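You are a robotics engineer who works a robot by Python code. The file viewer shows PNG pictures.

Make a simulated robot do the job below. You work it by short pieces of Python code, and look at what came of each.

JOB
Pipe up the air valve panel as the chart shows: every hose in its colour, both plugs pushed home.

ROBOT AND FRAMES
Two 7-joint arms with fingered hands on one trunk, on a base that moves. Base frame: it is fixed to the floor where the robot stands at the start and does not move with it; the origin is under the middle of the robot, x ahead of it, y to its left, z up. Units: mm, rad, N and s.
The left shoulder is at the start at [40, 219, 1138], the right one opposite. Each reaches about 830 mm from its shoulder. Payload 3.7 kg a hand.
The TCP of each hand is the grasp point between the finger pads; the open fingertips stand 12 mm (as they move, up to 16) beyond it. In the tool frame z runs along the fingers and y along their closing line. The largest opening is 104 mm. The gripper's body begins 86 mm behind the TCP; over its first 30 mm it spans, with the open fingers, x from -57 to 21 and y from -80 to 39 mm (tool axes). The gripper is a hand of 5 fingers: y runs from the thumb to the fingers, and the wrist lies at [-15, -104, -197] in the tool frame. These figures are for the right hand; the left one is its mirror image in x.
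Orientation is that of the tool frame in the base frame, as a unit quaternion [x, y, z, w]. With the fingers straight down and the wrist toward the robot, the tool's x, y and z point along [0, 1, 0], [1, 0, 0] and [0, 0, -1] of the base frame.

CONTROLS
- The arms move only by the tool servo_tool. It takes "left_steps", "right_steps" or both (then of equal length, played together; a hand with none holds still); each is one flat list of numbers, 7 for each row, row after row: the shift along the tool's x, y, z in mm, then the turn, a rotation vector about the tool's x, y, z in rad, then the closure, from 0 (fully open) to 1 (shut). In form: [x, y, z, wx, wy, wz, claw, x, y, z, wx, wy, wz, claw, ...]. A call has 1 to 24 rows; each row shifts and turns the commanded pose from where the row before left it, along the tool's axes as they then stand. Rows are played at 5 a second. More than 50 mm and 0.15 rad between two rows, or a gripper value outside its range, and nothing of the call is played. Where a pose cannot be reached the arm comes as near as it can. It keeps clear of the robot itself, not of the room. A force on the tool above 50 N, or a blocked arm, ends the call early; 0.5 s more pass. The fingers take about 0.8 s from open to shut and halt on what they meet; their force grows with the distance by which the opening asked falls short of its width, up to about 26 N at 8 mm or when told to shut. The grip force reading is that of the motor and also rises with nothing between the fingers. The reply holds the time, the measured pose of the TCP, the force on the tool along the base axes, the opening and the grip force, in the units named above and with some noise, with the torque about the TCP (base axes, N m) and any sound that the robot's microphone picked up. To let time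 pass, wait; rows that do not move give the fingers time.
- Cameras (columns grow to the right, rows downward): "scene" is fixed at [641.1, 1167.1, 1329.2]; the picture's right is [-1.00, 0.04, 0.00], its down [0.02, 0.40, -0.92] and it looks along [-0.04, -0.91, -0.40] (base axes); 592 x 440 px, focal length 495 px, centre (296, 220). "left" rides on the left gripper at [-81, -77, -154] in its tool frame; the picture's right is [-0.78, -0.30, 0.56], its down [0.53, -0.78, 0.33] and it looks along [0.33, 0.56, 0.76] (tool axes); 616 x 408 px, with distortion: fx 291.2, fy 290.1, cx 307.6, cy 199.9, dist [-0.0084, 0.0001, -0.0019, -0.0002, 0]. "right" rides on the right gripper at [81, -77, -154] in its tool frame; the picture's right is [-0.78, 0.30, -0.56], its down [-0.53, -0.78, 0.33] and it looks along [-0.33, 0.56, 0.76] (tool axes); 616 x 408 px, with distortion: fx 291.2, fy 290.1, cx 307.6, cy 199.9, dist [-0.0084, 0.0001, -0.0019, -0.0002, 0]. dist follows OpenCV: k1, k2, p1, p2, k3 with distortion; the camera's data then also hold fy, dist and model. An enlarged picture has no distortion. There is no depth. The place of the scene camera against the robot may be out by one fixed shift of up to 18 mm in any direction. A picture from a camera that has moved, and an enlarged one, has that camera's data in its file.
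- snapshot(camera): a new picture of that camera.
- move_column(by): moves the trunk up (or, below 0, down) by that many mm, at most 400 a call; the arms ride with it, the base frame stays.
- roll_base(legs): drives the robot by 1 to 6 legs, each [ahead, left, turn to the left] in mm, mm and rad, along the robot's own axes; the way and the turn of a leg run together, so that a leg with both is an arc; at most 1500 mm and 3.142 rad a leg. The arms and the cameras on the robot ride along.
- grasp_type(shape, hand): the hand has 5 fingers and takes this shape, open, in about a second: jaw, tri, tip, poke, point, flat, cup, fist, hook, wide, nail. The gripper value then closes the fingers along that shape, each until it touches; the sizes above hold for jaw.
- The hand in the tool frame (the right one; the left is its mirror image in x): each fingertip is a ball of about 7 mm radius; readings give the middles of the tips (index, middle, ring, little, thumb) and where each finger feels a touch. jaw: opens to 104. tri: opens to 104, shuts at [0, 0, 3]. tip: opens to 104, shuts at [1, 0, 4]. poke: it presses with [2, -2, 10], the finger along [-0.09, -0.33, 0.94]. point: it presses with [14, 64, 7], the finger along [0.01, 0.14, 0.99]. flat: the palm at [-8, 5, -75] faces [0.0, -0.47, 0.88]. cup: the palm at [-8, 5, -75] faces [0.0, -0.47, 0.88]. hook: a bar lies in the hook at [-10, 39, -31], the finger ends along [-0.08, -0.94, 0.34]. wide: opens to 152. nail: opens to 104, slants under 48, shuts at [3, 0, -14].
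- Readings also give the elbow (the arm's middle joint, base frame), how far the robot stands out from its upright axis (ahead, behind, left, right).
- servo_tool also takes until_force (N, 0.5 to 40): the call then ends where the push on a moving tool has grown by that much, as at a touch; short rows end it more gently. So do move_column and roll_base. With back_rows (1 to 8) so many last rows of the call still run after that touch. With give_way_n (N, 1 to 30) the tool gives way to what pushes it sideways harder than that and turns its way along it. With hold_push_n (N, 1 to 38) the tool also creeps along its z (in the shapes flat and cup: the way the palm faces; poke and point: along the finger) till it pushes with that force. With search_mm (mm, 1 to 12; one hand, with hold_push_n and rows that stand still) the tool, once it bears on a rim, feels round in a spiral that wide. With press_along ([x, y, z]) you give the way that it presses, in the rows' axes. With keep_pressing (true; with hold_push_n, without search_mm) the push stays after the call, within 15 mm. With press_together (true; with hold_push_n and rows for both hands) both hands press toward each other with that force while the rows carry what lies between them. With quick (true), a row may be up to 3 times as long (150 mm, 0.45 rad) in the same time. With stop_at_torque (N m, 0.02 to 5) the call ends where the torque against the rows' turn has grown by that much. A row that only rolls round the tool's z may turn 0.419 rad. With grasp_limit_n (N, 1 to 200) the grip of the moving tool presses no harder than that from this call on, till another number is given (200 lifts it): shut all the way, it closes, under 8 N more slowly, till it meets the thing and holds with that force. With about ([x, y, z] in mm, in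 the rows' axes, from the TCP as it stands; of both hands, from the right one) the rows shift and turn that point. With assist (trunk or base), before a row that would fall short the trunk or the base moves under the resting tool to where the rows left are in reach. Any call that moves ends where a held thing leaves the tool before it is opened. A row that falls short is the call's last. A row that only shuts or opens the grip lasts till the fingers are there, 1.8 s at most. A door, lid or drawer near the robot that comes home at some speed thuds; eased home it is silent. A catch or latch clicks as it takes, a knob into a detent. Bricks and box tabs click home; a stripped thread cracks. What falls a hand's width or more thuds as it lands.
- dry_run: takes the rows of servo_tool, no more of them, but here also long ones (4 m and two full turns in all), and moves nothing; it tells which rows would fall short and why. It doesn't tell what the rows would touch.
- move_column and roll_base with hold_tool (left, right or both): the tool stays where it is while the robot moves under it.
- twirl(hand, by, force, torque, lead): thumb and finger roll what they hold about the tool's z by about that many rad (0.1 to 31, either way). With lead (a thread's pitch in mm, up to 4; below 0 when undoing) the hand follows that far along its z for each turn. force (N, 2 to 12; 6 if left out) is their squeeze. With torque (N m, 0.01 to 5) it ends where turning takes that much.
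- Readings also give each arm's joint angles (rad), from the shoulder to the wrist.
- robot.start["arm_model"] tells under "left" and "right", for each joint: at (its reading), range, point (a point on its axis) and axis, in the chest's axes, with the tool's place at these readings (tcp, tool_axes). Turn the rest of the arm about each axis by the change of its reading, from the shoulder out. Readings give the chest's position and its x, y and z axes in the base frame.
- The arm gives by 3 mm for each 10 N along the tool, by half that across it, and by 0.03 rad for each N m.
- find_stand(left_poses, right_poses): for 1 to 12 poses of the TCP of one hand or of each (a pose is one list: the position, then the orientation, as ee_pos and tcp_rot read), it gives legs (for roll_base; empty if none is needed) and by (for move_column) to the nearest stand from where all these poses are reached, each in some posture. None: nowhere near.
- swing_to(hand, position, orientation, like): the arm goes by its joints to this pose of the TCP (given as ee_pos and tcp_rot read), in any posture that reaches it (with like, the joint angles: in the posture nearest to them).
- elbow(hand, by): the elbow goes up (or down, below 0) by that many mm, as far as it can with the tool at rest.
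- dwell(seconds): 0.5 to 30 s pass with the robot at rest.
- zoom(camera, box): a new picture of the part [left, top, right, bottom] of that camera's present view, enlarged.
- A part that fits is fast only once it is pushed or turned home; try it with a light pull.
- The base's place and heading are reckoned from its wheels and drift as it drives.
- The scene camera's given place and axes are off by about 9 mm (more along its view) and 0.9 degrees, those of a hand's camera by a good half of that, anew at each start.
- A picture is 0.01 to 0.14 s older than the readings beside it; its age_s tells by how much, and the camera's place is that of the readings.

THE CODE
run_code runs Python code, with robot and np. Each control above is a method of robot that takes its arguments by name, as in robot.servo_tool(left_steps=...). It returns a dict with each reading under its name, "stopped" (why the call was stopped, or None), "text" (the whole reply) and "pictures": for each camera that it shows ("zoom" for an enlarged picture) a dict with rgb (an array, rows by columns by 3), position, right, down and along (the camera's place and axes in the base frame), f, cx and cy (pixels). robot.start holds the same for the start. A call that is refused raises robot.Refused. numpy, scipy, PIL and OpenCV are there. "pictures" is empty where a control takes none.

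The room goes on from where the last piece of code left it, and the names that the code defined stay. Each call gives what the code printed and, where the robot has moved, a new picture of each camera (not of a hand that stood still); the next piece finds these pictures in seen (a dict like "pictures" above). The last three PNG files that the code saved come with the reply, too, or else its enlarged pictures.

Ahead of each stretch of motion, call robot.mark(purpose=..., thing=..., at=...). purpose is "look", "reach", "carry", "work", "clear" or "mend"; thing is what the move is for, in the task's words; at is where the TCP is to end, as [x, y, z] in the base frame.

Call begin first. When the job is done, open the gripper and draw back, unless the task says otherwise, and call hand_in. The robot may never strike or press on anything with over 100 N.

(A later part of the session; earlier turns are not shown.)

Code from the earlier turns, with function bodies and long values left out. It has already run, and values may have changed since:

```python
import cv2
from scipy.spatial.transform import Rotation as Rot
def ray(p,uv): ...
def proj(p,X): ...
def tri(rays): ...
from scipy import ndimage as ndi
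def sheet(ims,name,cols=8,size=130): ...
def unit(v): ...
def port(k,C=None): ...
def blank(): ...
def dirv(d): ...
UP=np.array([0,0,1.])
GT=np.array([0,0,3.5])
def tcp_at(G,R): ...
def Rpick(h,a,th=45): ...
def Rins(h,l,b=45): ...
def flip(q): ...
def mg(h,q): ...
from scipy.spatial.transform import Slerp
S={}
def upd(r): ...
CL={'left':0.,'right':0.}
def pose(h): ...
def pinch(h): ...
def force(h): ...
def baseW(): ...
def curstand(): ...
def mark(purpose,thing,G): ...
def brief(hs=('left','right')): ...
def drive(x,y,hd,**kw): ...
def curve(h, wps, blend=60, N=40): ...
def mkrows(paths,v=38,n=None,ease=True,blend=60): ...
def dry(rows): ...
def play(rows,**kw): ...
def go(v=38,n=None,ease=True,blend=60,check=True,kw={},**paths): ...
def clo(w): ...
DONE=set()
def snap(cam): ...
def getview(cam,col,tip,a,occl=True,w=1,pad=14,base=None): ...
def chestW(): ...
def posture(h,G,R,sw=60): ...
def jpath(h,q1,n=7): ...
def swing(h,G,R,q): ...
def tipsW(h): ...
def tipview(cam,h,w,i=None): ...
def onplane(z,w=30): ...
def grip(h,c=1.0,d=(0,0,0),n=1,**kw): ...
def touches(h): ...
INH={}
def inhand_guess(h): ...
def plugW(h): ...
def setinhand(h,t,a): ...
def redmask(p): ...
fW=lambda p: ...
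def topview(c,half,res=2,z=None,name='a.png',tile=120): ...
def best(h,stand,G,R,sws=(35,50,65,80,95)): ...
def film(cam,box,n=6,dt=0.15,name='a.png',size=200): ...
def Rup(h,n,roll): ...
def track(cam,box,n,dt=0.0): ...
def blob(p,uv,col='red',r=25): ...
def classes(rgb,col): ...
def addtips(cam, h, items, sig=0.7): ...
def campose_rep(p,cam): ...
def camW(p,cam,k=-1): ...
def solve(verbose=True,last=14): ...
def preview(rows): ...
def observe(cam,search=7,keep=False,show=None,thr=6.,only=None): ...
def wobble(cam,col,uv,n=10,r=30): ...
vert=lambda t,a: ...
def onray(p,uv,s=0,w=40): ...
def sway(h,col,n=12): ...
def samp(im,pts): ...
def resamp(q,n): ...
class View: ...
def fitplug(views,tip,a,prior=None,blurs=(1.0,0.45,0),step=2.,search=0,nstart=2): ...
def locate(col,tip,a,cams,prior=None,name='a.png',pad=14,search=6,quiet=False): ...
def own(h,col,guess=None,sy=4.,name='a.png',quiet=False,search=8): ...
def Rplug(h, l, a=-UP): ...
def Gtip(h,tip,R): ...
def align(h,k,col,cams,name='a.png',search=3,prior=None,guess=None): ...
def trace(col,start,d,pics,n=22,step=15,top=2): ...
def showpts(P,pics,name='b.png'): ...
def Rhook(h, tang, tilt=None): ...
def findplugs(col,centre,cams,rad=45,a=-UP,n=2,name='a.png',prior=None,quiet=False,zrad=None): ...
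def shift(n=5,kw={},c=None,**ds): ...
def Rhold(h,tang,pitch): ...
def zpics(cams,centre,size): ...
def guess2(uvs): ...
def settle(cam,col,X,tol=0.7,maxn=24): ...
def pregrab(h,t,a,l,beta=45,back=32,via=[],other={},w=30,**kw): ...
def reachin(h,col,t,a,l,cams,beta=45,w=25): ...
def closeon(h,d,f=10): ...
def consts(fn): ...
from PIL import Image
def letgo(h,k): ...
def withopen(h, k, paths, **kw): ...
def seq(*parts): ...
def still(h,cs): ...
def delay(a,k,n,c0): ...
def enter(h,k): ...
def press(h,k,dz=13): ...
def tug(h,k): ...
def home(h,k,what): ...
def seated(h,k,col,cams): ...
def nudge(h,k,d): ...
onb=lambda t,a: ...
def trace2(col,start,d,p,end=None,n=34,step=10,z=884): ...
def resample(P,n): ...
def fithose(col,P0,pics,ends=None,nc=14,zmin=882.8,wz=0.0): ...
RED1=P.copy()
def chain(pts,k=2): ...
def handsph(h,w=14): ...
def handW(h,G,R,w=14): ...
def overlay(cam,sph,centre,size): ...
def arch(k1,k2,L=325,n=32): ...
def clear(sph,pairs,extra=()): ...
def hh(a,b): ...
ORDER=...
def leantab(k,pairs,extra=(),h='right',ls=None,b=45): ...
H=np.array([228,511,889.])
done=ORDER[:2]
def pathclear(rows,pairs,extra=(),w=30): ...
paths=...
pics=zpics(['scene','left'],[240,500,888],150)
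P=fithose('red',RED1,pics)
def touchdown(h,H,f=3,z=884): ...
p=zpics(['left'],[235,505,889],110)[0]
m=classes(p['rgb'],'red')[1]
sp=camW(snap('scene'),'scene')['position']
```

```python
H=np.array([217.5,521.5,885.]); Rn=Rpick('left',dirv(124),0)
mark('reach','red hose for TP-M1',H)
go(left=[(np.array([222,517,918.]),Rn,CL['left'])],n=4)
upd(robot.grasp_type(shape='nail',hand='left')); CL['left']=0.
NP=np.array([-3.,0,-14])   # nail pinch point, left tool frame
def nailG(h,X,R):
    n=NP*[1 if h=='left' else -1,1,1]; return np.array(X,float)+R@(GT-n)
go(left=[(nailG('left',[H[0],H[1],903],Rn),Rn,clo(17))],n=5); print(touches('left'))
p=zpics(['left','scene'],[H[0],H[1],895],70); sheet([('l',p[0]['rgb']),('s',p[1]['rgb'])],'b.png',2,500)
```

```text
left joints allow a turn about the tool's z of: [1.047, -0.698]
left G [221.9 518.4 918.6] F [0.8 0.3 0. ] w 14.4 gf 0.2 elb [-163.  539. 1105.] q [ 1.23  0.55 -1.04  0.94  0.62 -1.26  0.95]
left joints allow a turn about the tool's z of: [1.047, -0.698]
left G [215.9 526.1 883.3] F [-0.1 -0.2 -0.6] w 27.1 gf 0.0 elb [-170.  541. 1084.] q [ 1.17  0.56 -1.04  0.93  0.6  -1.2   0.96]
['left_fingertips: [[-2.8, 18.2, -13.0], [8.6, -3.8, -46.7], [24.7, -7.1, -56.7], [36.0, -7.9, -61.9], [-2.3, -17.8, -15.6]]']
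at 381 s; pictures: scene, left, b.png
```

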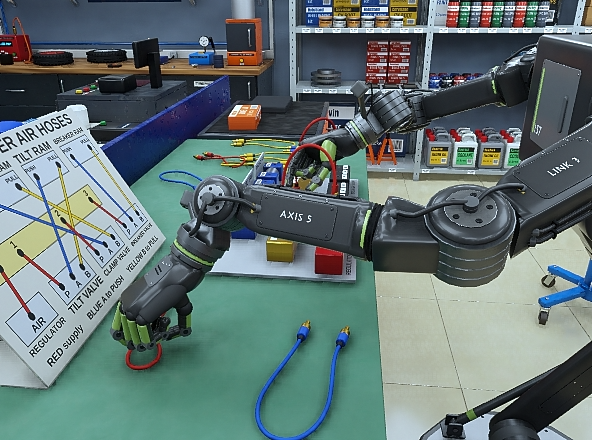

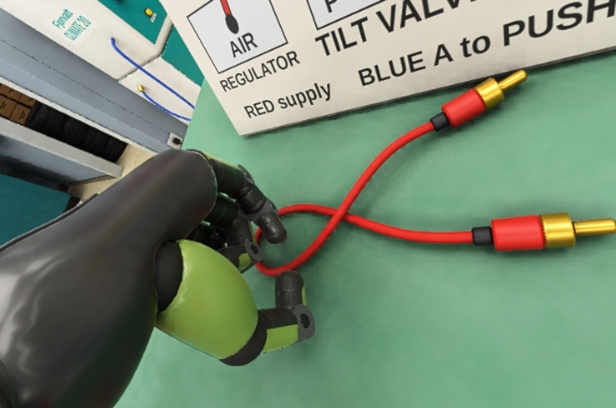

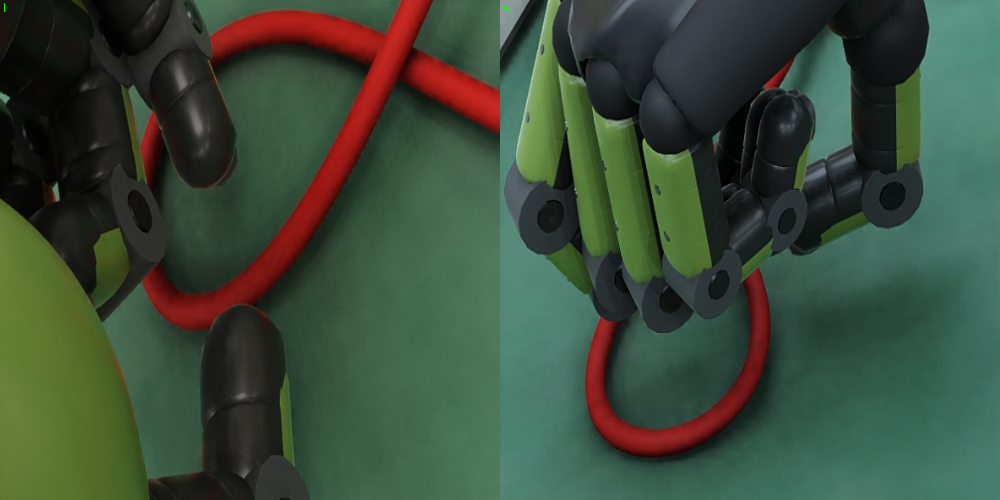

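```python
r=shift(7,left=[0,-1,-19],kw=dict(until_force=3)); brief(['left']); print(touches('left'))
r=play(still('left',[1,1,1,1]),grasp_limit_n=5,hold_push_n=3); brief(['left']); print(touches('left'))
p=zpics(['left'],[H[0],H[1],888],60)[0]; Image.fromarray(p['rgb']).save('b.png')
```

```text
STOPPED: stopped in row 7 (left hand): the force on the tool changed by as much as was asked; the commanded pose now lies on the row's line, as far along as the tool got
left joints allow a turn about the tool's z of: [1.047, -0.524] | stopped in row 7 (left hand): the force on the tool changed by as much as was asked; the commanded pose now lies on the row's line, as far along as the tool got
left G [215.9 525.  870.7] F [0.3 0.6 1.4] w 16.0 gf 0.0 elb [-170.  540. 1080.] q [ 1.15  0.54 -1.04  0.91  0.59 -1.17  0.96]
['left_fingertips: [[-3.1, 14.8, -12.5], [8.6, -3.8, -46.7], [25.8, -6.5, -55.0], [36.0, -7.9, -61.9], [-2.6, -15.7, -14.8]]', 'left_touch: [[-7.0, 11.0, -6.1], -, -, -, -]']
left joints allow a turn about the tool's z of: [1.047, -0.524]
left G [215.8 525.8 870.2] F [-1.1  1.3  3.5] w 0.2 gf 4.8 elb [-170.  540. 1080.] q [ 1.15  0.54 -1.04  0.9   0.59 -1.16  0.96]
['left_fingertips: [[-4.5, 2.9, -13.8], [7.7, -2.6, -56.1], [24.3, -6.0, -63.2], [36.4, -7.2, -68.6], [-2.4, -11.2, -14.8]]', 'left_touch: [[-7.7, 7.4, -6.9], -, -, -, -]']
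at 386 s; pictures: scene, left, b.png
```

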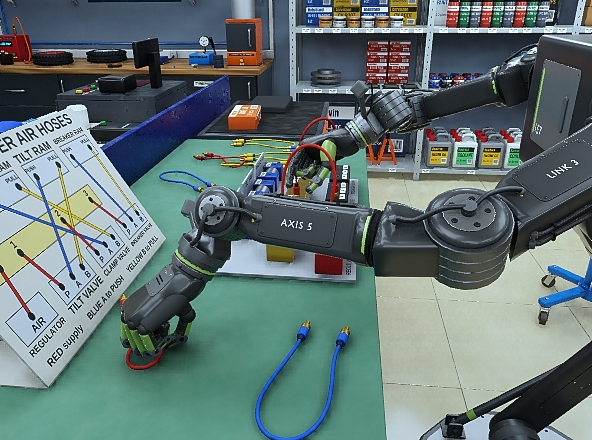

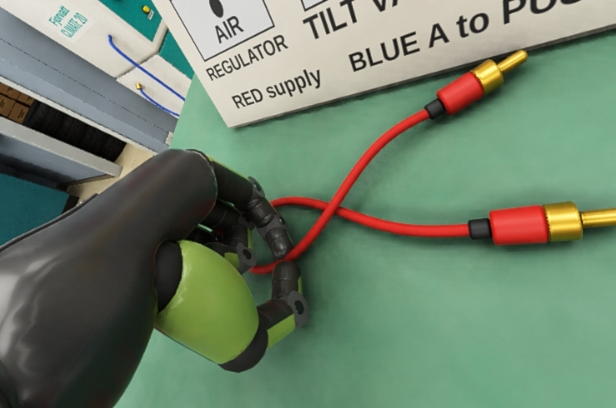

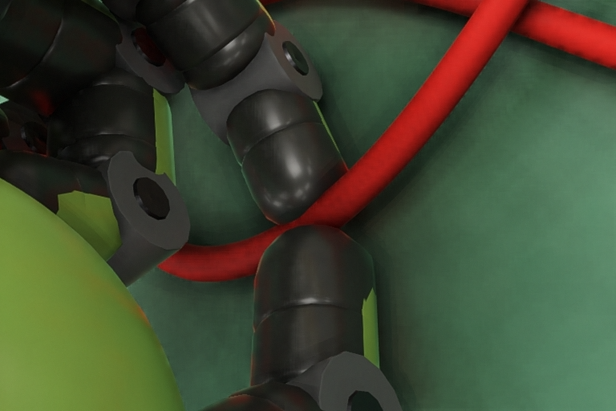

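```python
mark('carry','red hose for TP-M1',pinch('left')+UP*18)
r=shift(3,left=[0,0,18]); brief(['left']); print(touches('left'))
p=zpics(['left','scene'],[H[0],H[1],895],70); sheet([('l',p[0]['rgb']),('s',p[1]['rgb'])],'b.png',2,500)
```

```text
left joints allow a turn about the tool's z of: [1.047, -0.698]
left G [214.8 524.2 885.9] F [ 0.9 -0.2  1. ] w 0.2 gf 4.6 elb [-171.  542. 1087.] q [ 1.17  0.56 -1.03  0.95  0.59 -1.21  0.96]
['left_fingertips: [[-4.5, 2.9, -13.8], [8.0, -2.8, -56.9], [25.8, -5.2, -63.7], [37.0, -6.0, -68.7], [-2.4, -11.2, -14.8]]']
at 387 s; pictures: scene, left, b.png
```

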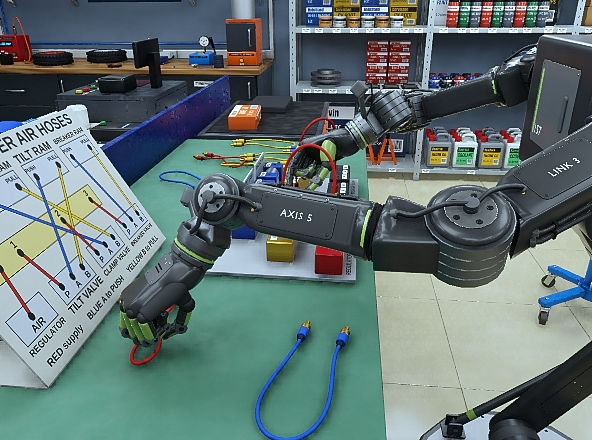

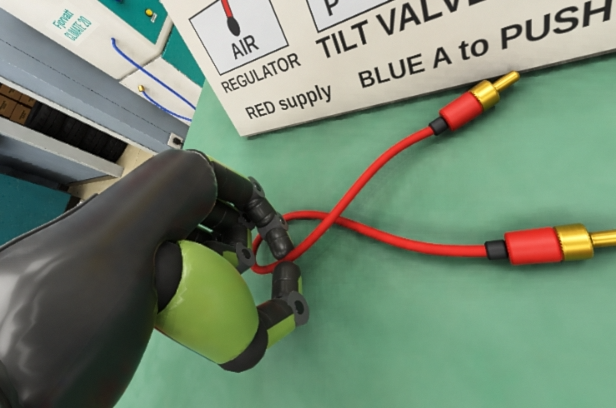

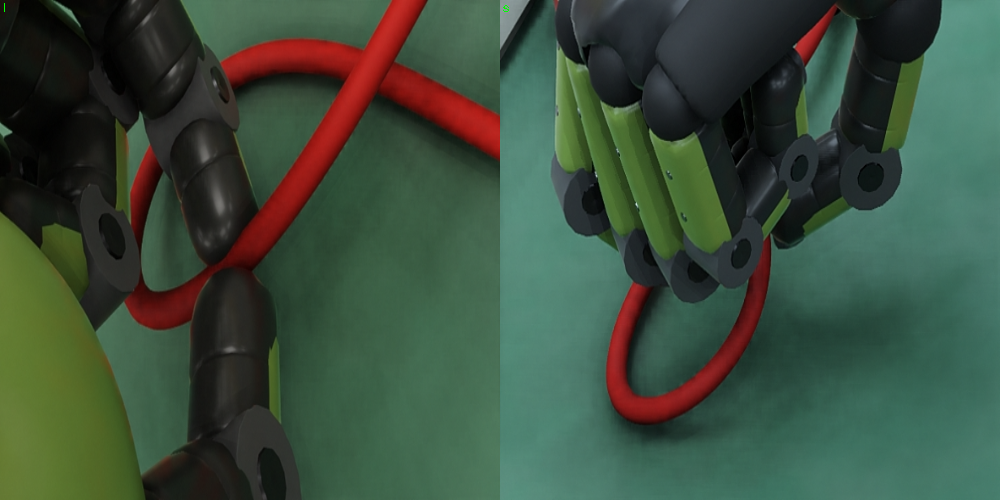

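```python
def nailP(h): P,R=pose(h); return P+R@(NP*[1 if h=='left' else -1,1,1])
R1=Rpick('left',dirv(100),0); X1=np.array([228,478,1020.])
mark('carry','red hose for TP-M1',X1)
go(left=[(nailG('left',[220,515,950],Rn),Rn,1),(nailG('left',X1,R1),R1,1)],v=22); print(touches('left'))
p=zpics(['left','scene','right'],nailP('left'),70); sheet([(c,q['rgb']) for c,q in zip('lsr',p)],'b.png',3,400)
```

```text
left joints allow a turn about the tool's z of: [0.873, -1.047]
left G [ 228.1  482.9 1002.5] F [0.5 0.3 0.3] w 0.2 gf 5.1 elb [-155.  543. 1133.] q [ 1.33  0.56 -0.94  0.99  0.82 -1.28  0.47]
['left_fingertips: [[-4.5, 2.9, -13.8], [8.0, -2.8, -56.9], [25.8, -5.2, -63.7], [37.0, -6.0, -68.7], [-2.4, -11.2, -14.8]]']
at 390 s; pictures: scene, left, b.png
```

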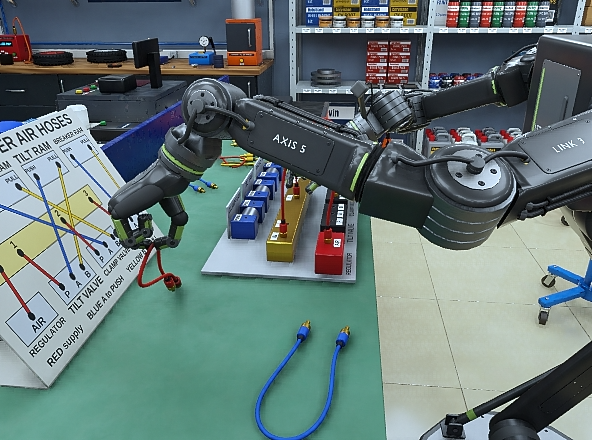

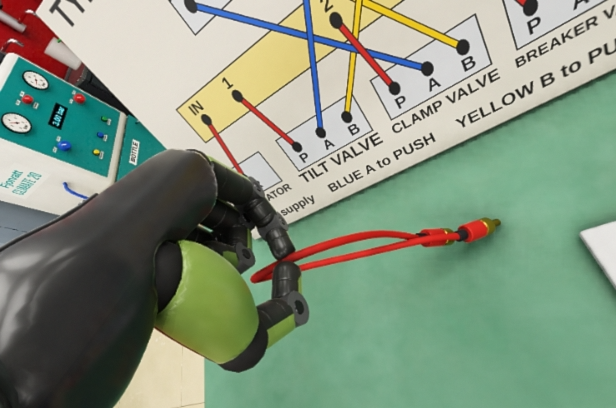

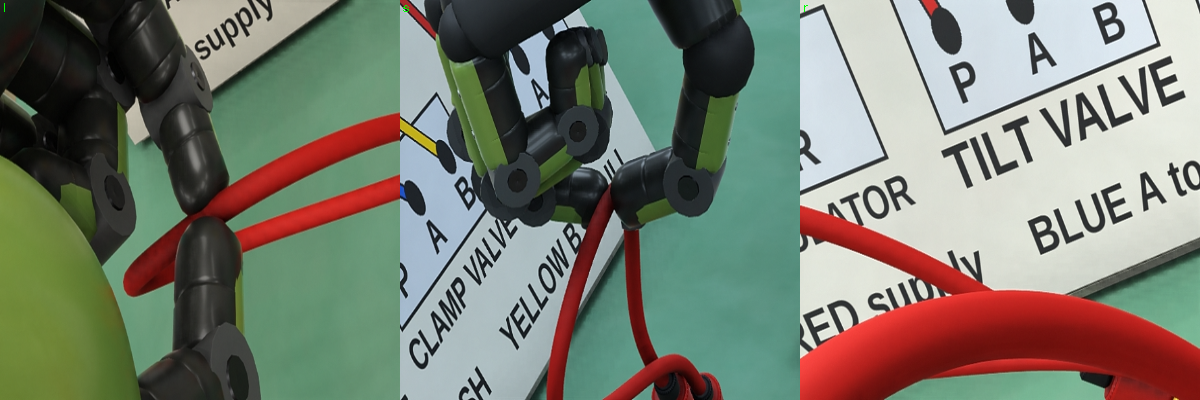

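```python
p=zpics(['left','scene','right'],[228,450,940],200); sheet([(c,q['rgb']) for c,q in zip('lsr',p)],'b.png',3,450)
```

```text
at 391 s; pictures: b.png
```

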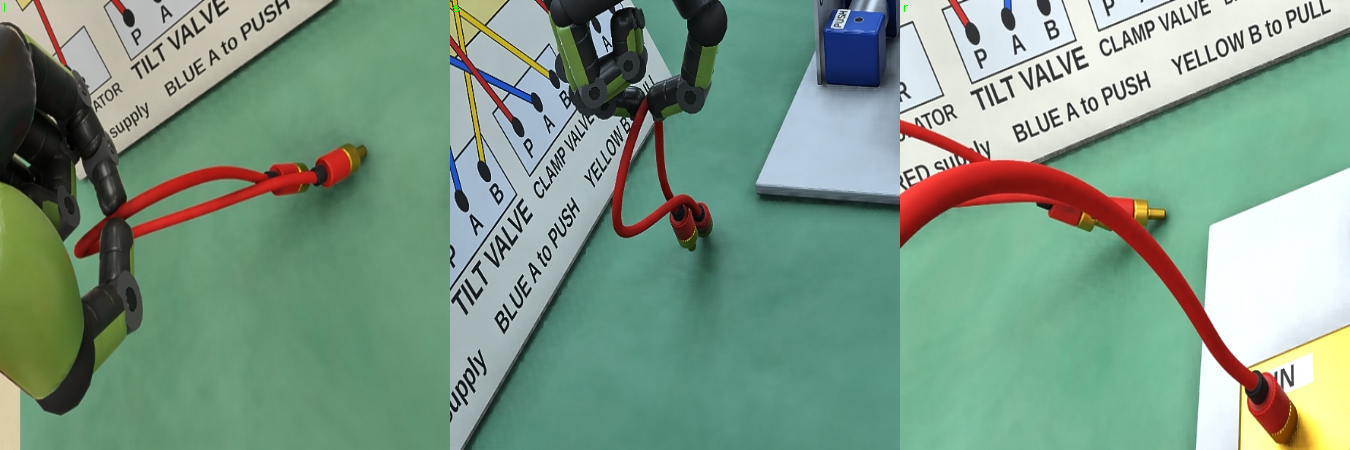

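```python
def un(pic,x,y,size=450): h_,w_=pic['rgb'].shape[:2]; return (x*w_/size,y*h_/size)
def tr(*a):
    X,e=tri([ray(pic,un(pic,x,y)) for pic,x,y in a]); return X,e
Xl,e=tr((p[0],337,163),(p[1],252,218),(p[2],228,212)); print('long body',Xl,e)
Xs,e=tr((p[0],287,178),(p[1],234,226),(p[2],168,215)); print('short body',Xs,e)
Xt,e=tr((p[0],366,150),(p[2],267,213)); print('long tip',Xt,e)
Xb,e=tr((p[0],80,253),(p[1],168,215)); print('loop',Xb,e)
tA,aA=locate('red',Xt,unit(Xt-Xl),['left','scene','right'],name='a.png')
tB,aB=locate('red',Xs+unit([-.2,-.2,-1])*31,unit([-.2,-.2,-1]),['left','scene','right'],name='c.png')
P0=np.array([tB-aB*46,tB-aB*80,nailP('left')+[5,-25,-10],nailP('left')+[0,0,-3],nailP('left')+[0,30,-15],Xb,(Xb+Xl)/2+[0,10,-5],tA-aA*80,tA-aA*46])
P=fithose('red',P0,p[:2],(P0[0],P0[-1])); print(P.round().astype(int).tolist()); showpts(P,p)
```

```text
long body [239.8  378.24 899.92] [0.5889800459972018, 0.29578148828867706, 0.4734805774338214]
short body [239.3  410.33 914.79] [1.262656254009493, 0.21330358161440277, 1.2795711782653254]
long tip [244.25 359.19 883.36] [0.8297303452930811, 0.8297303452932964]
loop [228.44 526.61 991.77] [1.844714520480757, 1.8447145204807154]
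tip [244.2 360.  883.8] a [ 0.2  -0.74 -0.64] G [238.  382.9 903.7] az 285 scores [381, 89, 256]
tip [241.4 393.6 893.2] a [ 0.05 -0.58 -0.81] G [239.9 411.5 918.5] az 275 scores [234, 217, 150]
length 308
[[239, 420, 931], [240, 425, 939], [241, 429, 947], [241, 433, 956], [240, 436, 964], [239, 439, 973], [237, 443, 981], [234, 447, 989], [233, 453, 996], [232, 461, 1002], [232, 469, 1006], [232, 478, 1009], [231, 487, 1010], [230, 496, 1009], [229, 505, 1007], [229, 513, 1002], [230, 519, 995], [232, 521, 986], [233, 516, 978], [234, 509, 973], [235, 501, 968], [235, 493, 963], [236, 484, 959], [236, 476, 956], [235, 467, 953], [235, 458, 950], [235, 449, 947], [235, 440, 944], [235, 431, 941], [235, 423, 937], [235, 415, 932], [236, 407, 927], [236, 400, 920], [235, 394, 914]]
at 391 s; pictures: a.png, c.png, b.png
```

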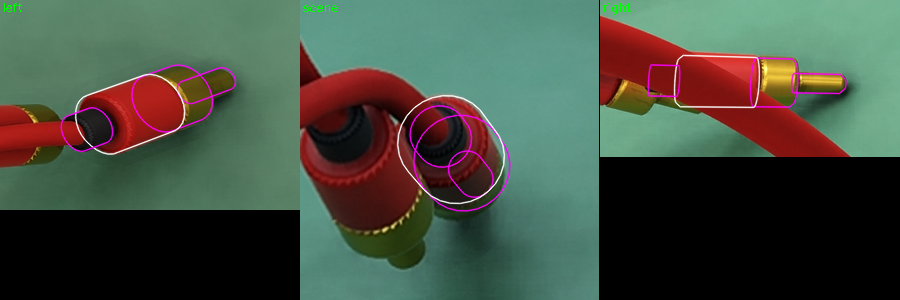

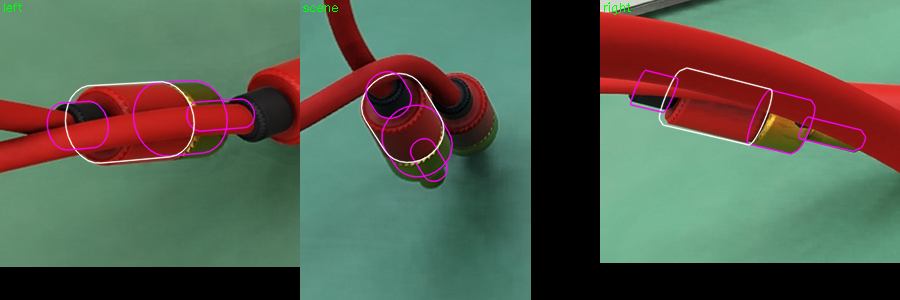

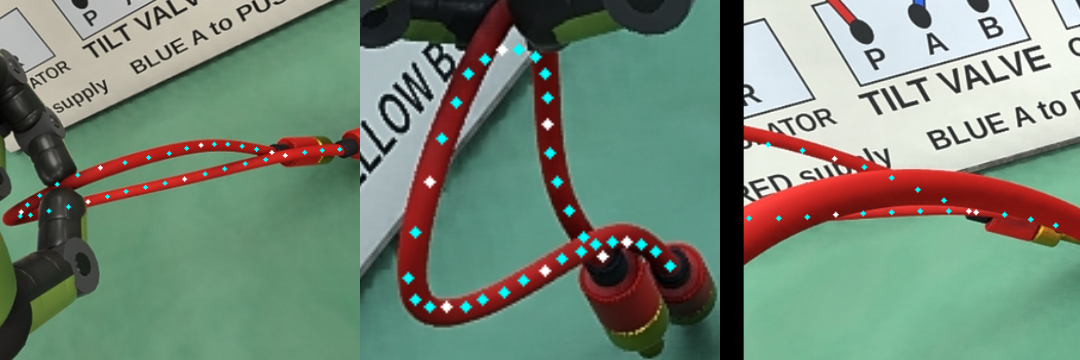

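```python
R2=Rhold('left',40,0); X2=np.array([205,385,1185.]); GW=port('TP')+UP*62+dirv(215)*45; RW=Rins('right',215)
print(best('right',curstand(),GW,RW),[ (l,best('right',curstand(),port('TP')+UP*18,Rins('right',l))) for l in (200,210,220,230,240)])
paths={'left':[(nailG('left',[232,440,1110],Rhold('left',80,0)),Rhold('left',80,0),1),(nailG('left',X2,R2),R2,1)],'right':[(GW,RW,clo(32))]}
rows=mkrows(paths,v=26); print(len(rows['left']),pathclear(rows,done),dry(rows))
```

```text
(-0.09, 80) [(200, (-0.02, 95)), (210, (0.02, 35)), (220, (0.17, 35)), (230, (0.34, 80)), (240, (0.32, 35))]
16 {'left': [('plug', ((220, 'IN'), 0)), ('hose', ((159, 'AIR'), 0)), ('panel', (123, 0))], 'right': [('plug', ((35, 'CP'), 4)), ('hose', ((17, 'CP'), 4)), ('panel', (56, 11))], 'hands': (262, 2)} every row is in reach
at 391 s; pictures: scene
```

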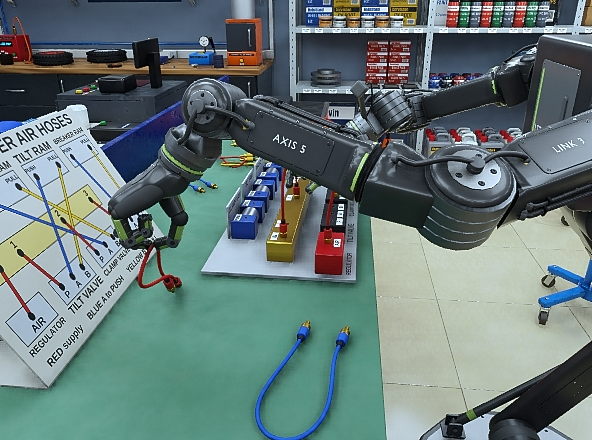

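```python
GW=port('TP')+UP*62+dirv(235)*42; RW=Rins('right',235); paths['right']=[(GW,RW,clo(32))]
rows=mkrows(paths,v=26); print(pathclear(rows,done),best('right',curstand(),GW,RW))
mark('carry','red hose for TP-M1',X2)
go(v=26,**paths); print(touches('left'))
p=zpics(['left','scene','right'],X2-UP*100,240); sheet([(c,q['rgb']) for c,q in zip('lsr',p)],'b.png',3,450)
```

```text
{'left': [('plug', ((220, 'IN'), 0)), ('hose', ((159, 'AIR'), 0)), ('panel', (123, 0))], 'right': [('plug', ((28, 'CP'), 8)), ('hose', ((6, 'CP'), 7)), ('panel', (56, 11))], 'hands': (265, 0)} (0.15, 95)
left joints allow a turn about the tool's z of: [0.0, 0.0] | right joints allow a turn about the tool's z of: [0.873, -6.283]
left G [ 206.7  385.6 1168.6] F [-0.3 -0.6 -0.4] w 0.2 gf 5.4 elb [-130.  423. 1293.] q [ 1.87  0.15 -0.77  0.04  1.26 -1.52 -0.94]
right G [-23.1 136.8 994.2] F [-0.4 -0.2  0.9] w 31.8 gf 0.0 elb [-187. -210. 1049.] q [ 1.02  0.59 -1.28  2.38  0.24 -1.7   2.33]
['left_fingertips: [[-4.5, 2.9, -13.8], [8.0, -2.8, -56.9], [25.8, -5.2, -63.7], [37.0, -6.0, -68.7], [-2.4, -11.2, -14.8]]']
at 396 s; pictures: scene, right, left, b.png
```

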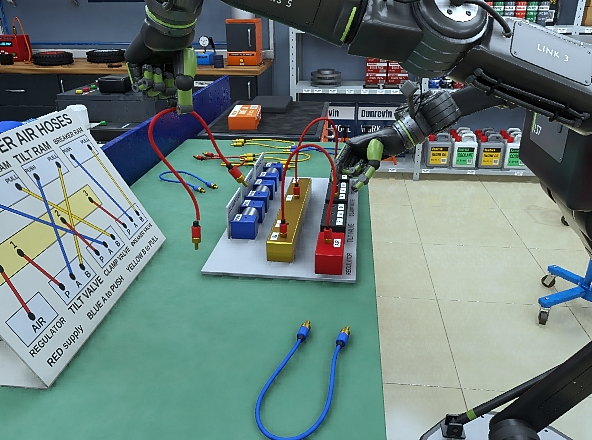

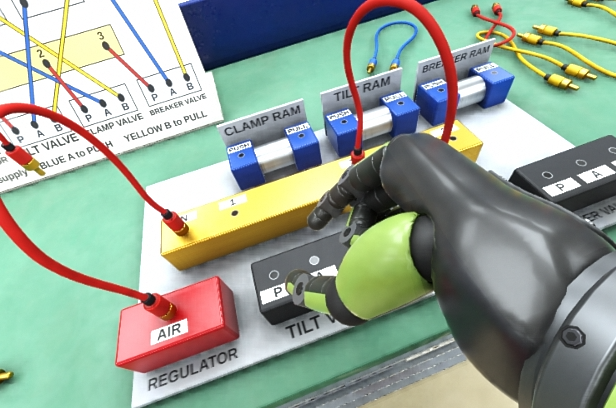

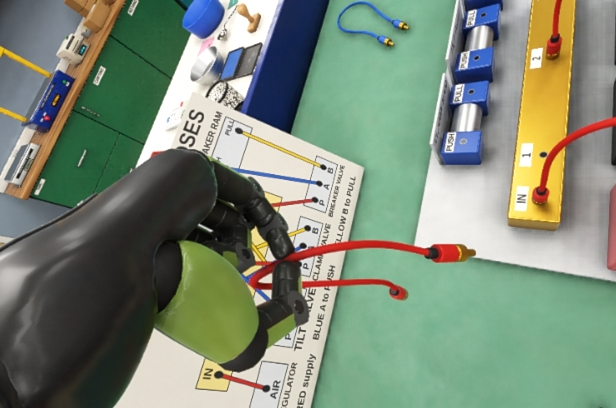

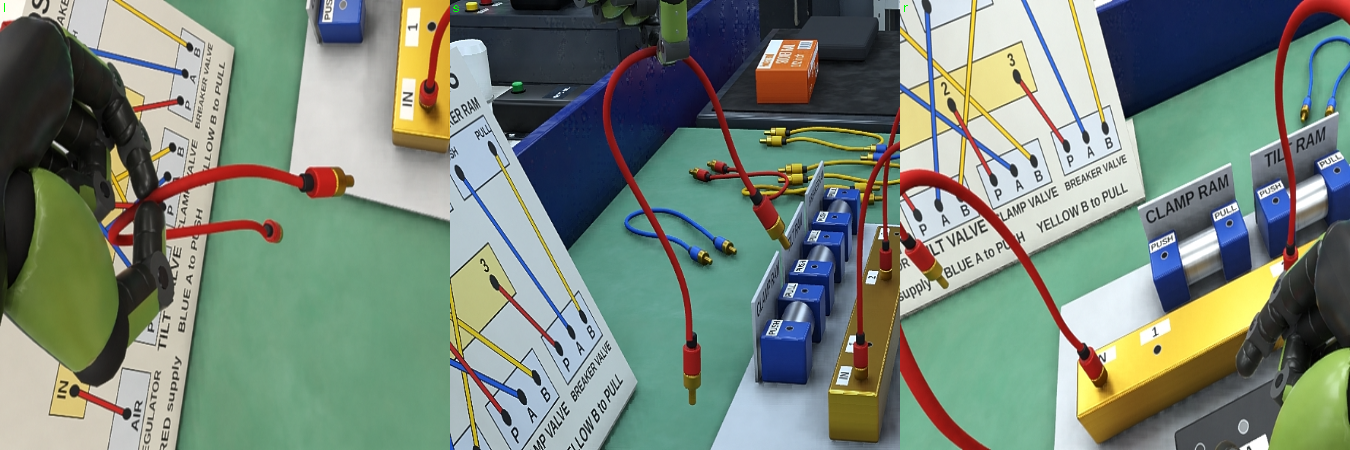

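```python
Xl,e=tr((p[0],270,231),(p[1],242,360)); Xs,e2=tr((p[0],322,182),(p[1],315,212),(p[2],22,257)); print(Xl,e,Xs,e2)
tA,aA=locate('red',Xl-UP*31,-UP,['left','scene'],name='a.png')
aB=unit([-.45,-.35,-.8]); tB,aB=locate('red',Xs+aB*31,aB,['left','scene','right'],name='c.png')
N=nailP('left'); print('holder',N,'long',tA-aA*31-N,'short',tB-aB*31-N)
def nailsph(h):
    s=[chain([(4,7,-14,7),(6,28,-22,8),(7,45,-40,9),(8,32,-78,12)]),chain([(2,-7,-15,8),(2,-33,-23,10),(2,-44,-55,13),(0,-45,-88,20)])]
    s=np.vstack(s+[handsph('right')[16:]])
    if h=='left': s[:,0]*=-1
    return s
_handsph=globals().get('_handsph',handsph)
def handW(h,G,R,w=14):
    s=nailsph(h) if S[h+'_shape']=='nail' else handsph(h,w); return np.c_[tcp_at(G,R)+s[:,:3]@R.T,s[:,3]]
print(S['left_shape'],S['right_shape'])
sheet([('s',overlay('scene',handW('left',pinch('left'),pose('left')[1]),N+UP*40,200))],'b.png',1,400)
```

```text
[201.46 374.   994.05] [1.6662509987496292, 1.6662509987497016] [ 140.47  337.2  1055.62] [7.025203170980014, 23.393359049247387, 24.51345189507897]
tip [196.9 383.2 969.1] a [ 0.04  0.02 -1.  ] G [ 195.7  382.6 1000.1] az 26 scores [26, 528]
tip [ 125.6  337.9 1042. ] a [-0.59 -0.26 -0.76] G [ 144.   346.  1065.6] az 204 scores [380, -159, -49]
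holder [ 204.3   383.56 1186.08] long [  -8.64   -0.96 -186.01] short [ -60.32  -37.57 -120.52]
nail tip
at 401 s; pictures: a.png, c.png, b.png
```

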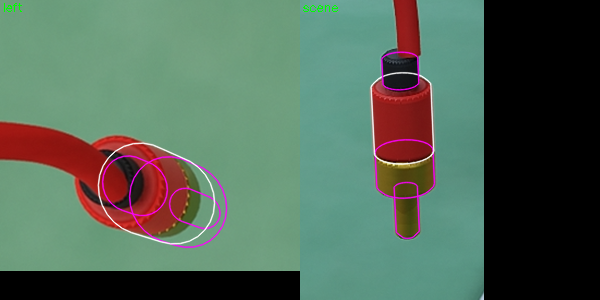

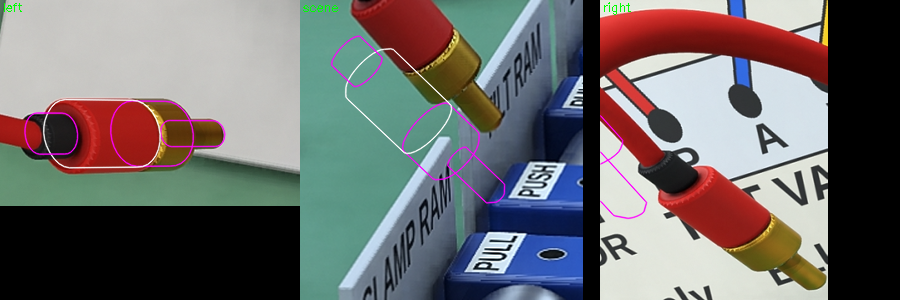

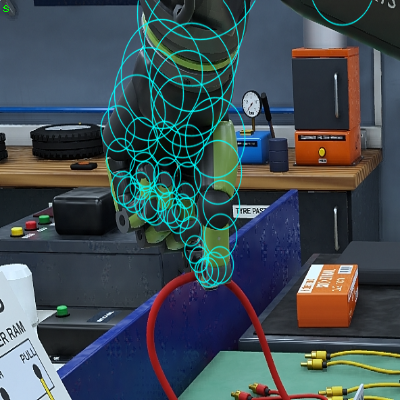

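```python
X3=port('M1')+[5,2,245]
for tg in (-10,0,10):
    print(tg,[(pt,best('left',curstand(),nailG('left',X3,Rhold('left',tg,pt)),Rhold('left',tg,pt))) for pt in (0,10,20,30)])
def hw(X,tg,pt,c=1): R=Rhold('left',tg,pt); return (nailG('left',X,R),R,c)
GW=port('M1')+UP*62+dirv(244)*34; RW=Rins('right',244)
paths={'left':[hw([165,275,1205],45,12),hw([130,202,1200],22,15),hw(X3,-2,18)],'right':[(GW+[-35,-5,0],RW,clo(32)),(GW,RW,clo(32))]}
rows=mkrows(paths,v=20); print(len(rows['left']),pathclear(rows,done),dry(rows))
```

```text
-10 [(0, (0.45, 95)), (10, (0.47, 80)), (20, (0.46, 65)), (30, (0.52, 65))]
0 [(0, (0.56, 95)), (10, (0.63, 80)), (20, (0.64, 65)), (30, (0.64, 50))]
10 [(0, (0.65, 95)), (10, (0.76, 80)), (20, (0.78, 65)), (30, (0.78, 50))]
22 {'left': [('plug', ((177, 'IN'), 21)), ('hose', ((75, 'AIR'), 21)), ('panel', (233, 21))], 'right': [('plug', ((28, 'CP'), 6)), ('hose', ((6, 'CP'), 8)), ('panel', (56, 8))], 'hands': (89, 21)} every row is in reach
at 401 s; pictures: scene
```

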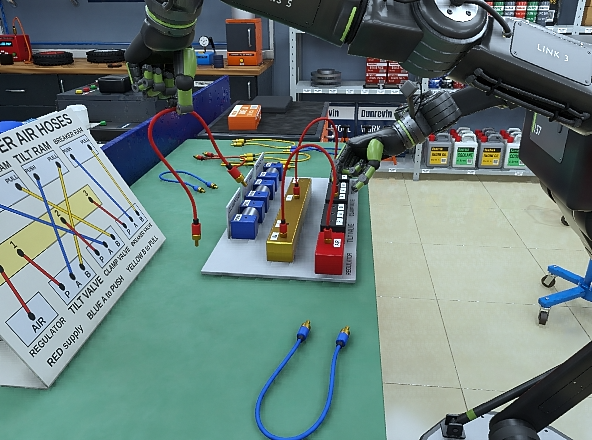

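```python
def mkrows(paths,v=38,n=None,ease=True,blend=60):
    cs={h:curve(h,w,blend) for h,w in paths.items()}; Lm=max(c[0][-1] for c in cs.values()); k=2.0 if ease is True else float(ease)
    n=n or max(2,int(np.ceil(Lm/v+k)))
    i=np.arange(n); w=np.minimum(1,np.minimum((i+.6)/k,(n-i-.4)/k)) if (k>0 and n>=4) else np.ones(n)
    u=np.cumsum(w)/w.sum(); out={}
    for h,(t,g,q,c) in cs.items():
        P,R=pose(h); rows=[]; sl=Slerp(t,Rot.from_matrix(q))
        for x in np.clip(u*t[-1],0,t[-1]):
            Rn=sl(x).as_matrix(); Pn=tcp_at([np.interp(x,t,g[:,i]) for i in range(3)],Rn)
            rows.append(np.r_[R.T@(Pn-P),Rot.from_matrix(R.T@Rn).as_rotvec(),np.clip(np.interp(x,t,c),0,1)]); P,R=Pn,Rn
        out[h]=np.array(rows)
    return out
mark('carry','red hose to manifold 1',X3)
go(v=22,ease=4.5,**paths)
Xg=nailP('left')+[-6,-2,-186]; settle('right','red',Xg)
o=findplugs('red',Xg,['scene','right'],rad=25,n=1)
```

```text
left joints allow a turn about the tool's z of: [0.524, -3.316] | right joints allow a turn about the tool's z of: [1.571, -6.283]
left G [  90.   192.2 1160. ] F [ 0.8 -0.5 -0.7] w 0.2 gf 5.4 elb [-118.  455. 1162.] q [ 1.44  0.25 -0.68  1.02  1.74 -1.6  -0.83]
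right G [ 65.4 164.6 990.7] F [ 0.5 -0.5  0.3] w 31.8 gf 0.0 elb [-175. -200. 1067.] q [ 1.11  0.56 -1.25  2.03  0.39 -1.32  2.13]
settle [0.7 1.  0.7 0.6]
G [ 80.5 200.4 991.9] tip [ 81.1 198.9 960.9] a [ 0.02 -0.05 -1.  ] scores [253, 389] coarse 3.84
at 410 s; pictures: scene, right, left, a.png
```

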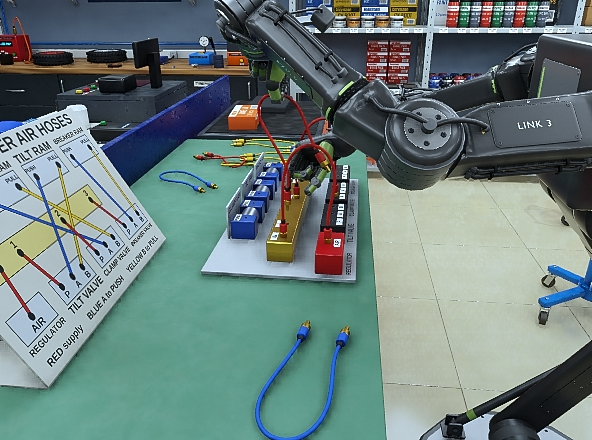

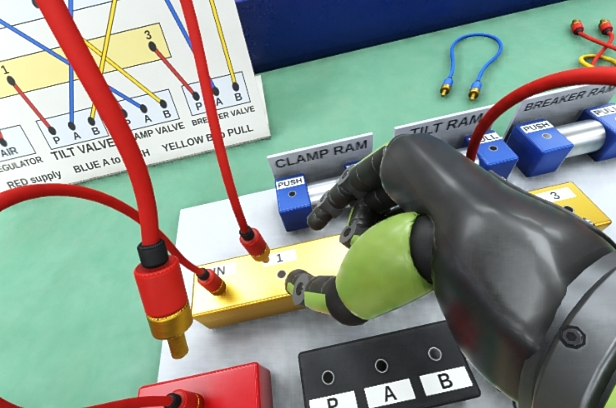

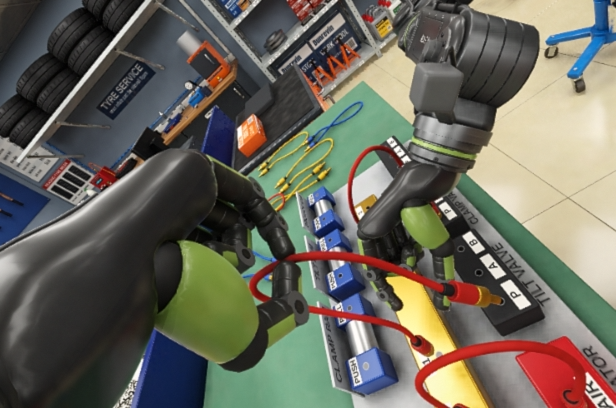

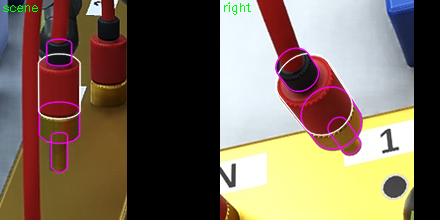

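```python
t,a=o[0][:2]
mark('reach','red hose plug for manifold 1',t-a*31)
t,a,d=reachin('right','red',t,a,250,['scene','left','right']); print(d)
```

```text
right joints allow a turn about the tool's z of: [1.571, -4.014]
right G [ 80.3 201.2 992.2] F [0.4 1.4 0.6] w 27.7 gf 0.1 elb [-157. -180. 1074.] q [ 1.15  0.48 -1.27  1.91  0.43 -1.22  2.  ]
tip [ 82.2 199.9 960.9] a [ 0.03 -0.04 -1.  ] G [ 81.4 201.2 991.8] az 300 scores [245, 195, 380]
stereo offsets lateral 0.4 y 1.0 along 0.4
right offset lateral 0.2 y 0.8 along 0.0 a [ 0.03 -0.05 -1.  ] score 390
['right_fingertips: [[0.7, 19.5, 3.7], [-8.2, -3.2, -47.8], [-25.7, -6.8, -54.7], [-35.9, -8.2, -61.9], [-0.5, -20.6, 2.6]]']
[ 1.1  -0.13 -0.42]
at 411 s; pictures: scene, right, b.png, a.png
```

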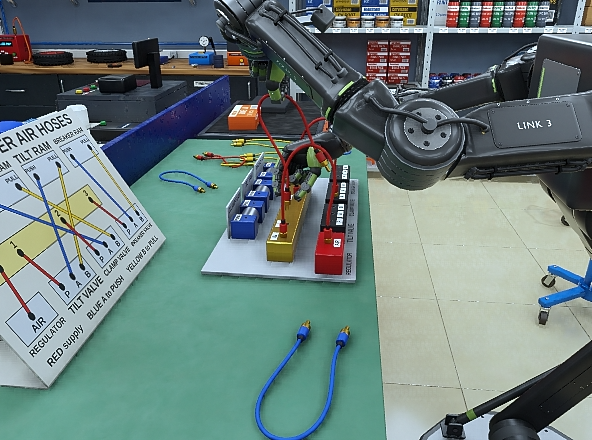

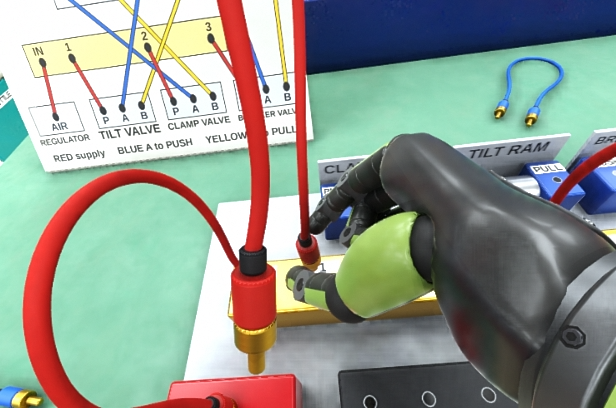

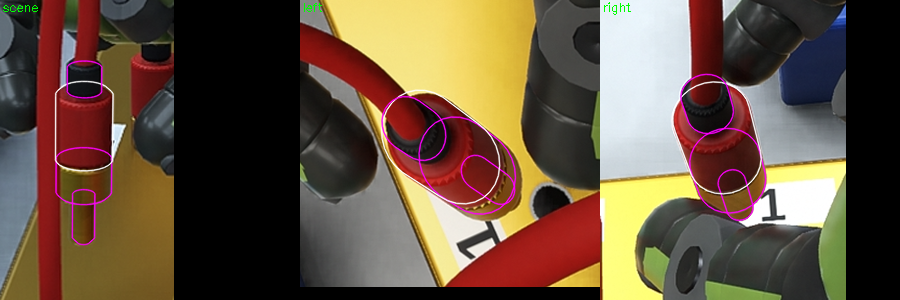

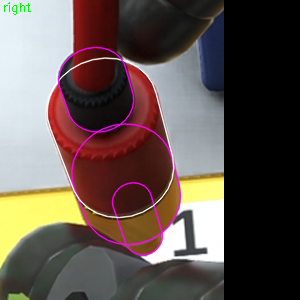

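```python
closeon('right',d+dirv(70)*0.6)
t,a=locate('red',t,a,['scene','left','right'],search=2,name='b.png'); setinhand('right',t,a)
def over(h,k,l,z=5.5,follow=None,n=None,extra=UP*0):
    R=Rplug(h,l); G=Gtip(h,port(k)+UP*z,R); paths={h:[(G,R,1)]}
    if follow: paths[follow]=[(pinch(follow)+G-pinch(h)+extra,None,None)]
    return go(v=14,n=n,**paths)
mark('carry','red hose plug to manifold 1',port('M1')+UP*36)
over('right','M1',250,follow='left',extra=-UP*6)
t,a=align('right','M1','red',['scene','left','right']); setinhand('right',t,a)
```

```text
right joints allow a turn about the tool's z of: [1.396, -4.014]
right G [ 81.8 200.5 992.3] F [-0.4 -1.1  0.2] w 13.8 gf 9.9 elb [-160. -180. 1073.] q [ 1.15  0.48 -1.27  1.9   0.43 -1.22  2.  ]
['right_fingertips: [[0.4, 12.4, 2.7], [-7.4, -2.5, -56.5], [-24.9, -6.1, -64.4], [-37.9, -6.6, -68.4], [0.1, -12.2, 2.2]]', 'right_touch: [[0.3, 8.1, 3.8], -, -, -, [0.7, -5.4, 2.7]]']
tip [ 85.2 198.8 961.5] a [ 0.06 -0.04 -1.  ] G [ 83.5 200.1 992.4] az 322 scores [192, 142, 199]
right in hand: tip [-21.5   2.6  25.8] a [-0.7   0.03  0.71] beta 44.3 s 31.0 axis off [0.2 1.6 0.1]
left joints allow a turn about the tool's z of: [0.524, -3.316] | right joints allow a turn about the tool's z of: [1.396, -4.014]
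right G [ 81.1 197.1 967.3] F [ 0.4  0.9 -0.1] w 13.8 gf 10.0 elb [-166. -179. 1063.] q [ 1.1   0.48 -1.28  1.88  0.42 -1.19  2.06]
left G [  90.9  186.9 1128.3] F [ 0.1  0.5 -1.1] w 0.2 gf 5.3 elb [-121.  458. 1143.] q [ 1.37  0.26 -0.69  1.07  1.72 -1.56 -0.84]
left ports 7 offset [ 0.47 -0.18] spread [0.07 0.25]
right ports 4 offset [-0.1  -0.85] spread [0.18 0.13]
[] tip-port [ 3.61 -4.31  3.64] a [-0.06  0.01 -1.  ] scores [158, 103, 12]
right in hand: tip [-25.4   7.5  24.2] a [-0.71 -0.03  0.7 ] beta 45.2 s 32.4 axis off [-2.4  8.4 -2.1]
at 415 s; pictures: scene, right, left, b.png, z.png, a.png
```

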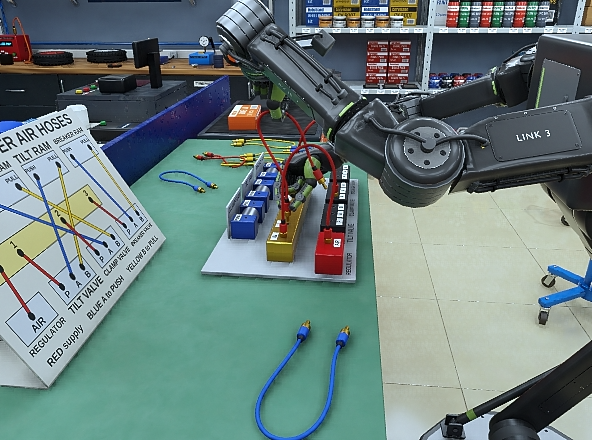

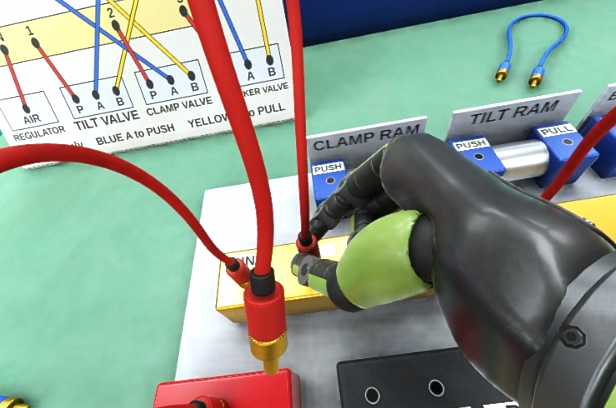

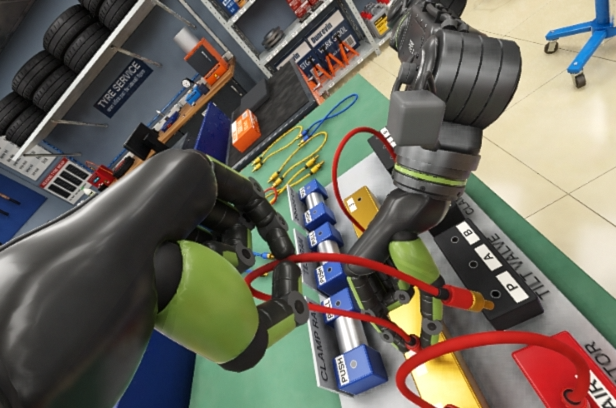

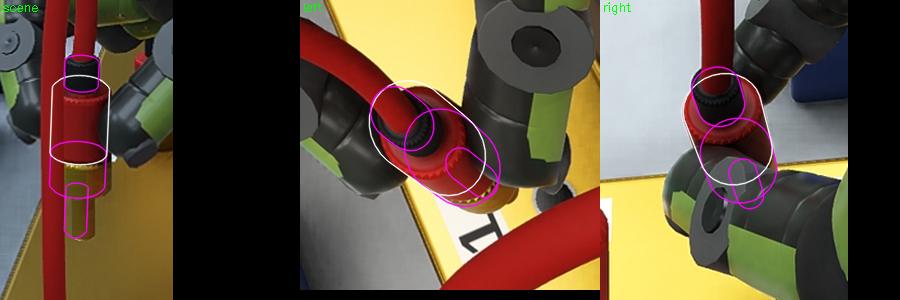

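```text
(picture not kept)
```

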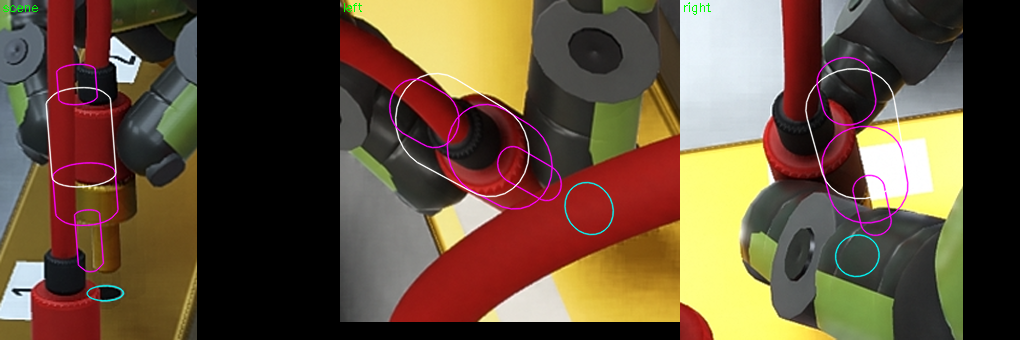

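```python
done=ORDER[:2]; OCC=[]   # extra occluding curves
_Vinit=globals().get('_Vinit',View.__init__)
def occluders():
    out=[]
    for pr in ORDER:
        if pr[0] in DONE and pr[1] in DONE: out+=[np.r_[x,4.5] for x in resample(arch(*pr),110)[0]]
    for k in DONE: out+=[np.r_[port(k)+UP*z,7.8] for z in (3,8,13,18,23)]+[np.r_[port(k)+UP*z,4.6] for z in (30,34,38,42,46,50)]
    for c in OCC: out+=[np.r_[x,4.5] for x in c]
    return np.array(out)
def Vinit(S_,p,col,tip,a,occl=True,w=1,pad=14):
    _Vinit(S_,p,col,tip,a,occl,w,pad); m=np.zeros(S_.im.shape[:2],np.float32); O=occluders(); d=(O[:,:3]-p['position'])@p['along']; d0=(tip-a*25-p['position'])@p['along']
    ok=(d>30)&(d<d0-15)&(np.linalg.norm(O[:,:3]-(tip-a*25),axis=1)>24)
    if ok.any():
        q=(proj(S_.p,O[ok,:3])-[S_.l,S_.t]+.5)*S_.k-.5
        for u,r in zip(q,O[ok,3]*p['f']/d[ok]*S_.k):
            if np.abs(u).max()<5000: cv2.circle(m,(int(u[0]),int(u[1])),int(r),1.,-1)
    S_.mask=cv2.GaussianBlur(m,(0,0),1.5)
def Vscore(S_,tip,a,D=None):
    ps=S_.polys(tip,a,D); rs=[resamp(q,44) for l,q in ps]; Pn=[];Nn=[];Wn=[];Ln=[]
    for i,((l,q),(P,N,dl)) in enumerate(zip(ps,rs)):
        vis=np.ones(len(P))
        for P2,N2,_ in rs[i+1:]: vis*=np.clip(((P@N2.T-(P2*N2).sum(1)).max(1))/(0.8*S_.px),0,1)
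        Pn.append(P);Nn.append(N);Wn.append(vis*dl/S_.px);Ln.append(np.full(len(P),l))
    P=np.concatenate(Pn);N=np.concatenate(Nn);Wt=np.concatenate(Wn);L=np.concatenate(Ln); n=len(P); ar=np.arange(n)
    C=samp(S_.C,np.r_[P-N*(S_.d+.3*S_.px),P+N*(S_.d+.3*S_.px)]); I=samp(S_.L,np.r_[P-N*S_.d,P+N*S_.d])
    con=np.linalg.norm(I[:n]-I[n:],axis=1); con=con/(con+14); pin=C[ar,L]; pout=C[n+ar,L]
    s=con*(0.12+pin)*(1-0.45*pout*(S_.col!='yellow'))*np.where(L==3,0.8,1)-0.25*C[:n,0]
    m=ndi.map_coordinates(S_.mask,[P[:,1],P[:,0]],order=1); s=s*(1-m)+0.12*m
    return S_.w*6*float(s@Wt)
View.__init__=Vinit; View.score=Vscore
def near(t0,a0,wp=5,wa=600): c0=t0-a0*28; return lambda t,a: wp*np.sum((t-a*28-c0)**2)+wa*np.sum((a-a0)**2)
INH['right']=(np.array([-21.5,1.3,25.8]),unit([-0.7,0,0.71])); t0_,a0_=plugW('right'); print(t0_-port('M1'),a0_)
t,a=align('right','M1','red',['scene','left','right'],search=0,prior=near(t0_,a0_)); setinhand('right',t,a)
```

```text
[-0.67  1.58  5.39] [-0.03  0.   -1.  ]
left ports 7 offset [ 0.47 -0.18] spread [0.07 0.25]
right ports 4 offset [-0.1  -0.85] spread [0.18 0.13]
[] tip-port [-0.86  1.88  6.59] a [-0.04 -0.   -1.  ] scores [164, 202, 213]
right in hand: tip [-20.5   1.   25.1] a [-0.71 -0.01  0.7 ] beta 45.2 s 29.8 axis off [0.6 1.1 0.6]
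at 415 s; pictures: z.png, a.png
```

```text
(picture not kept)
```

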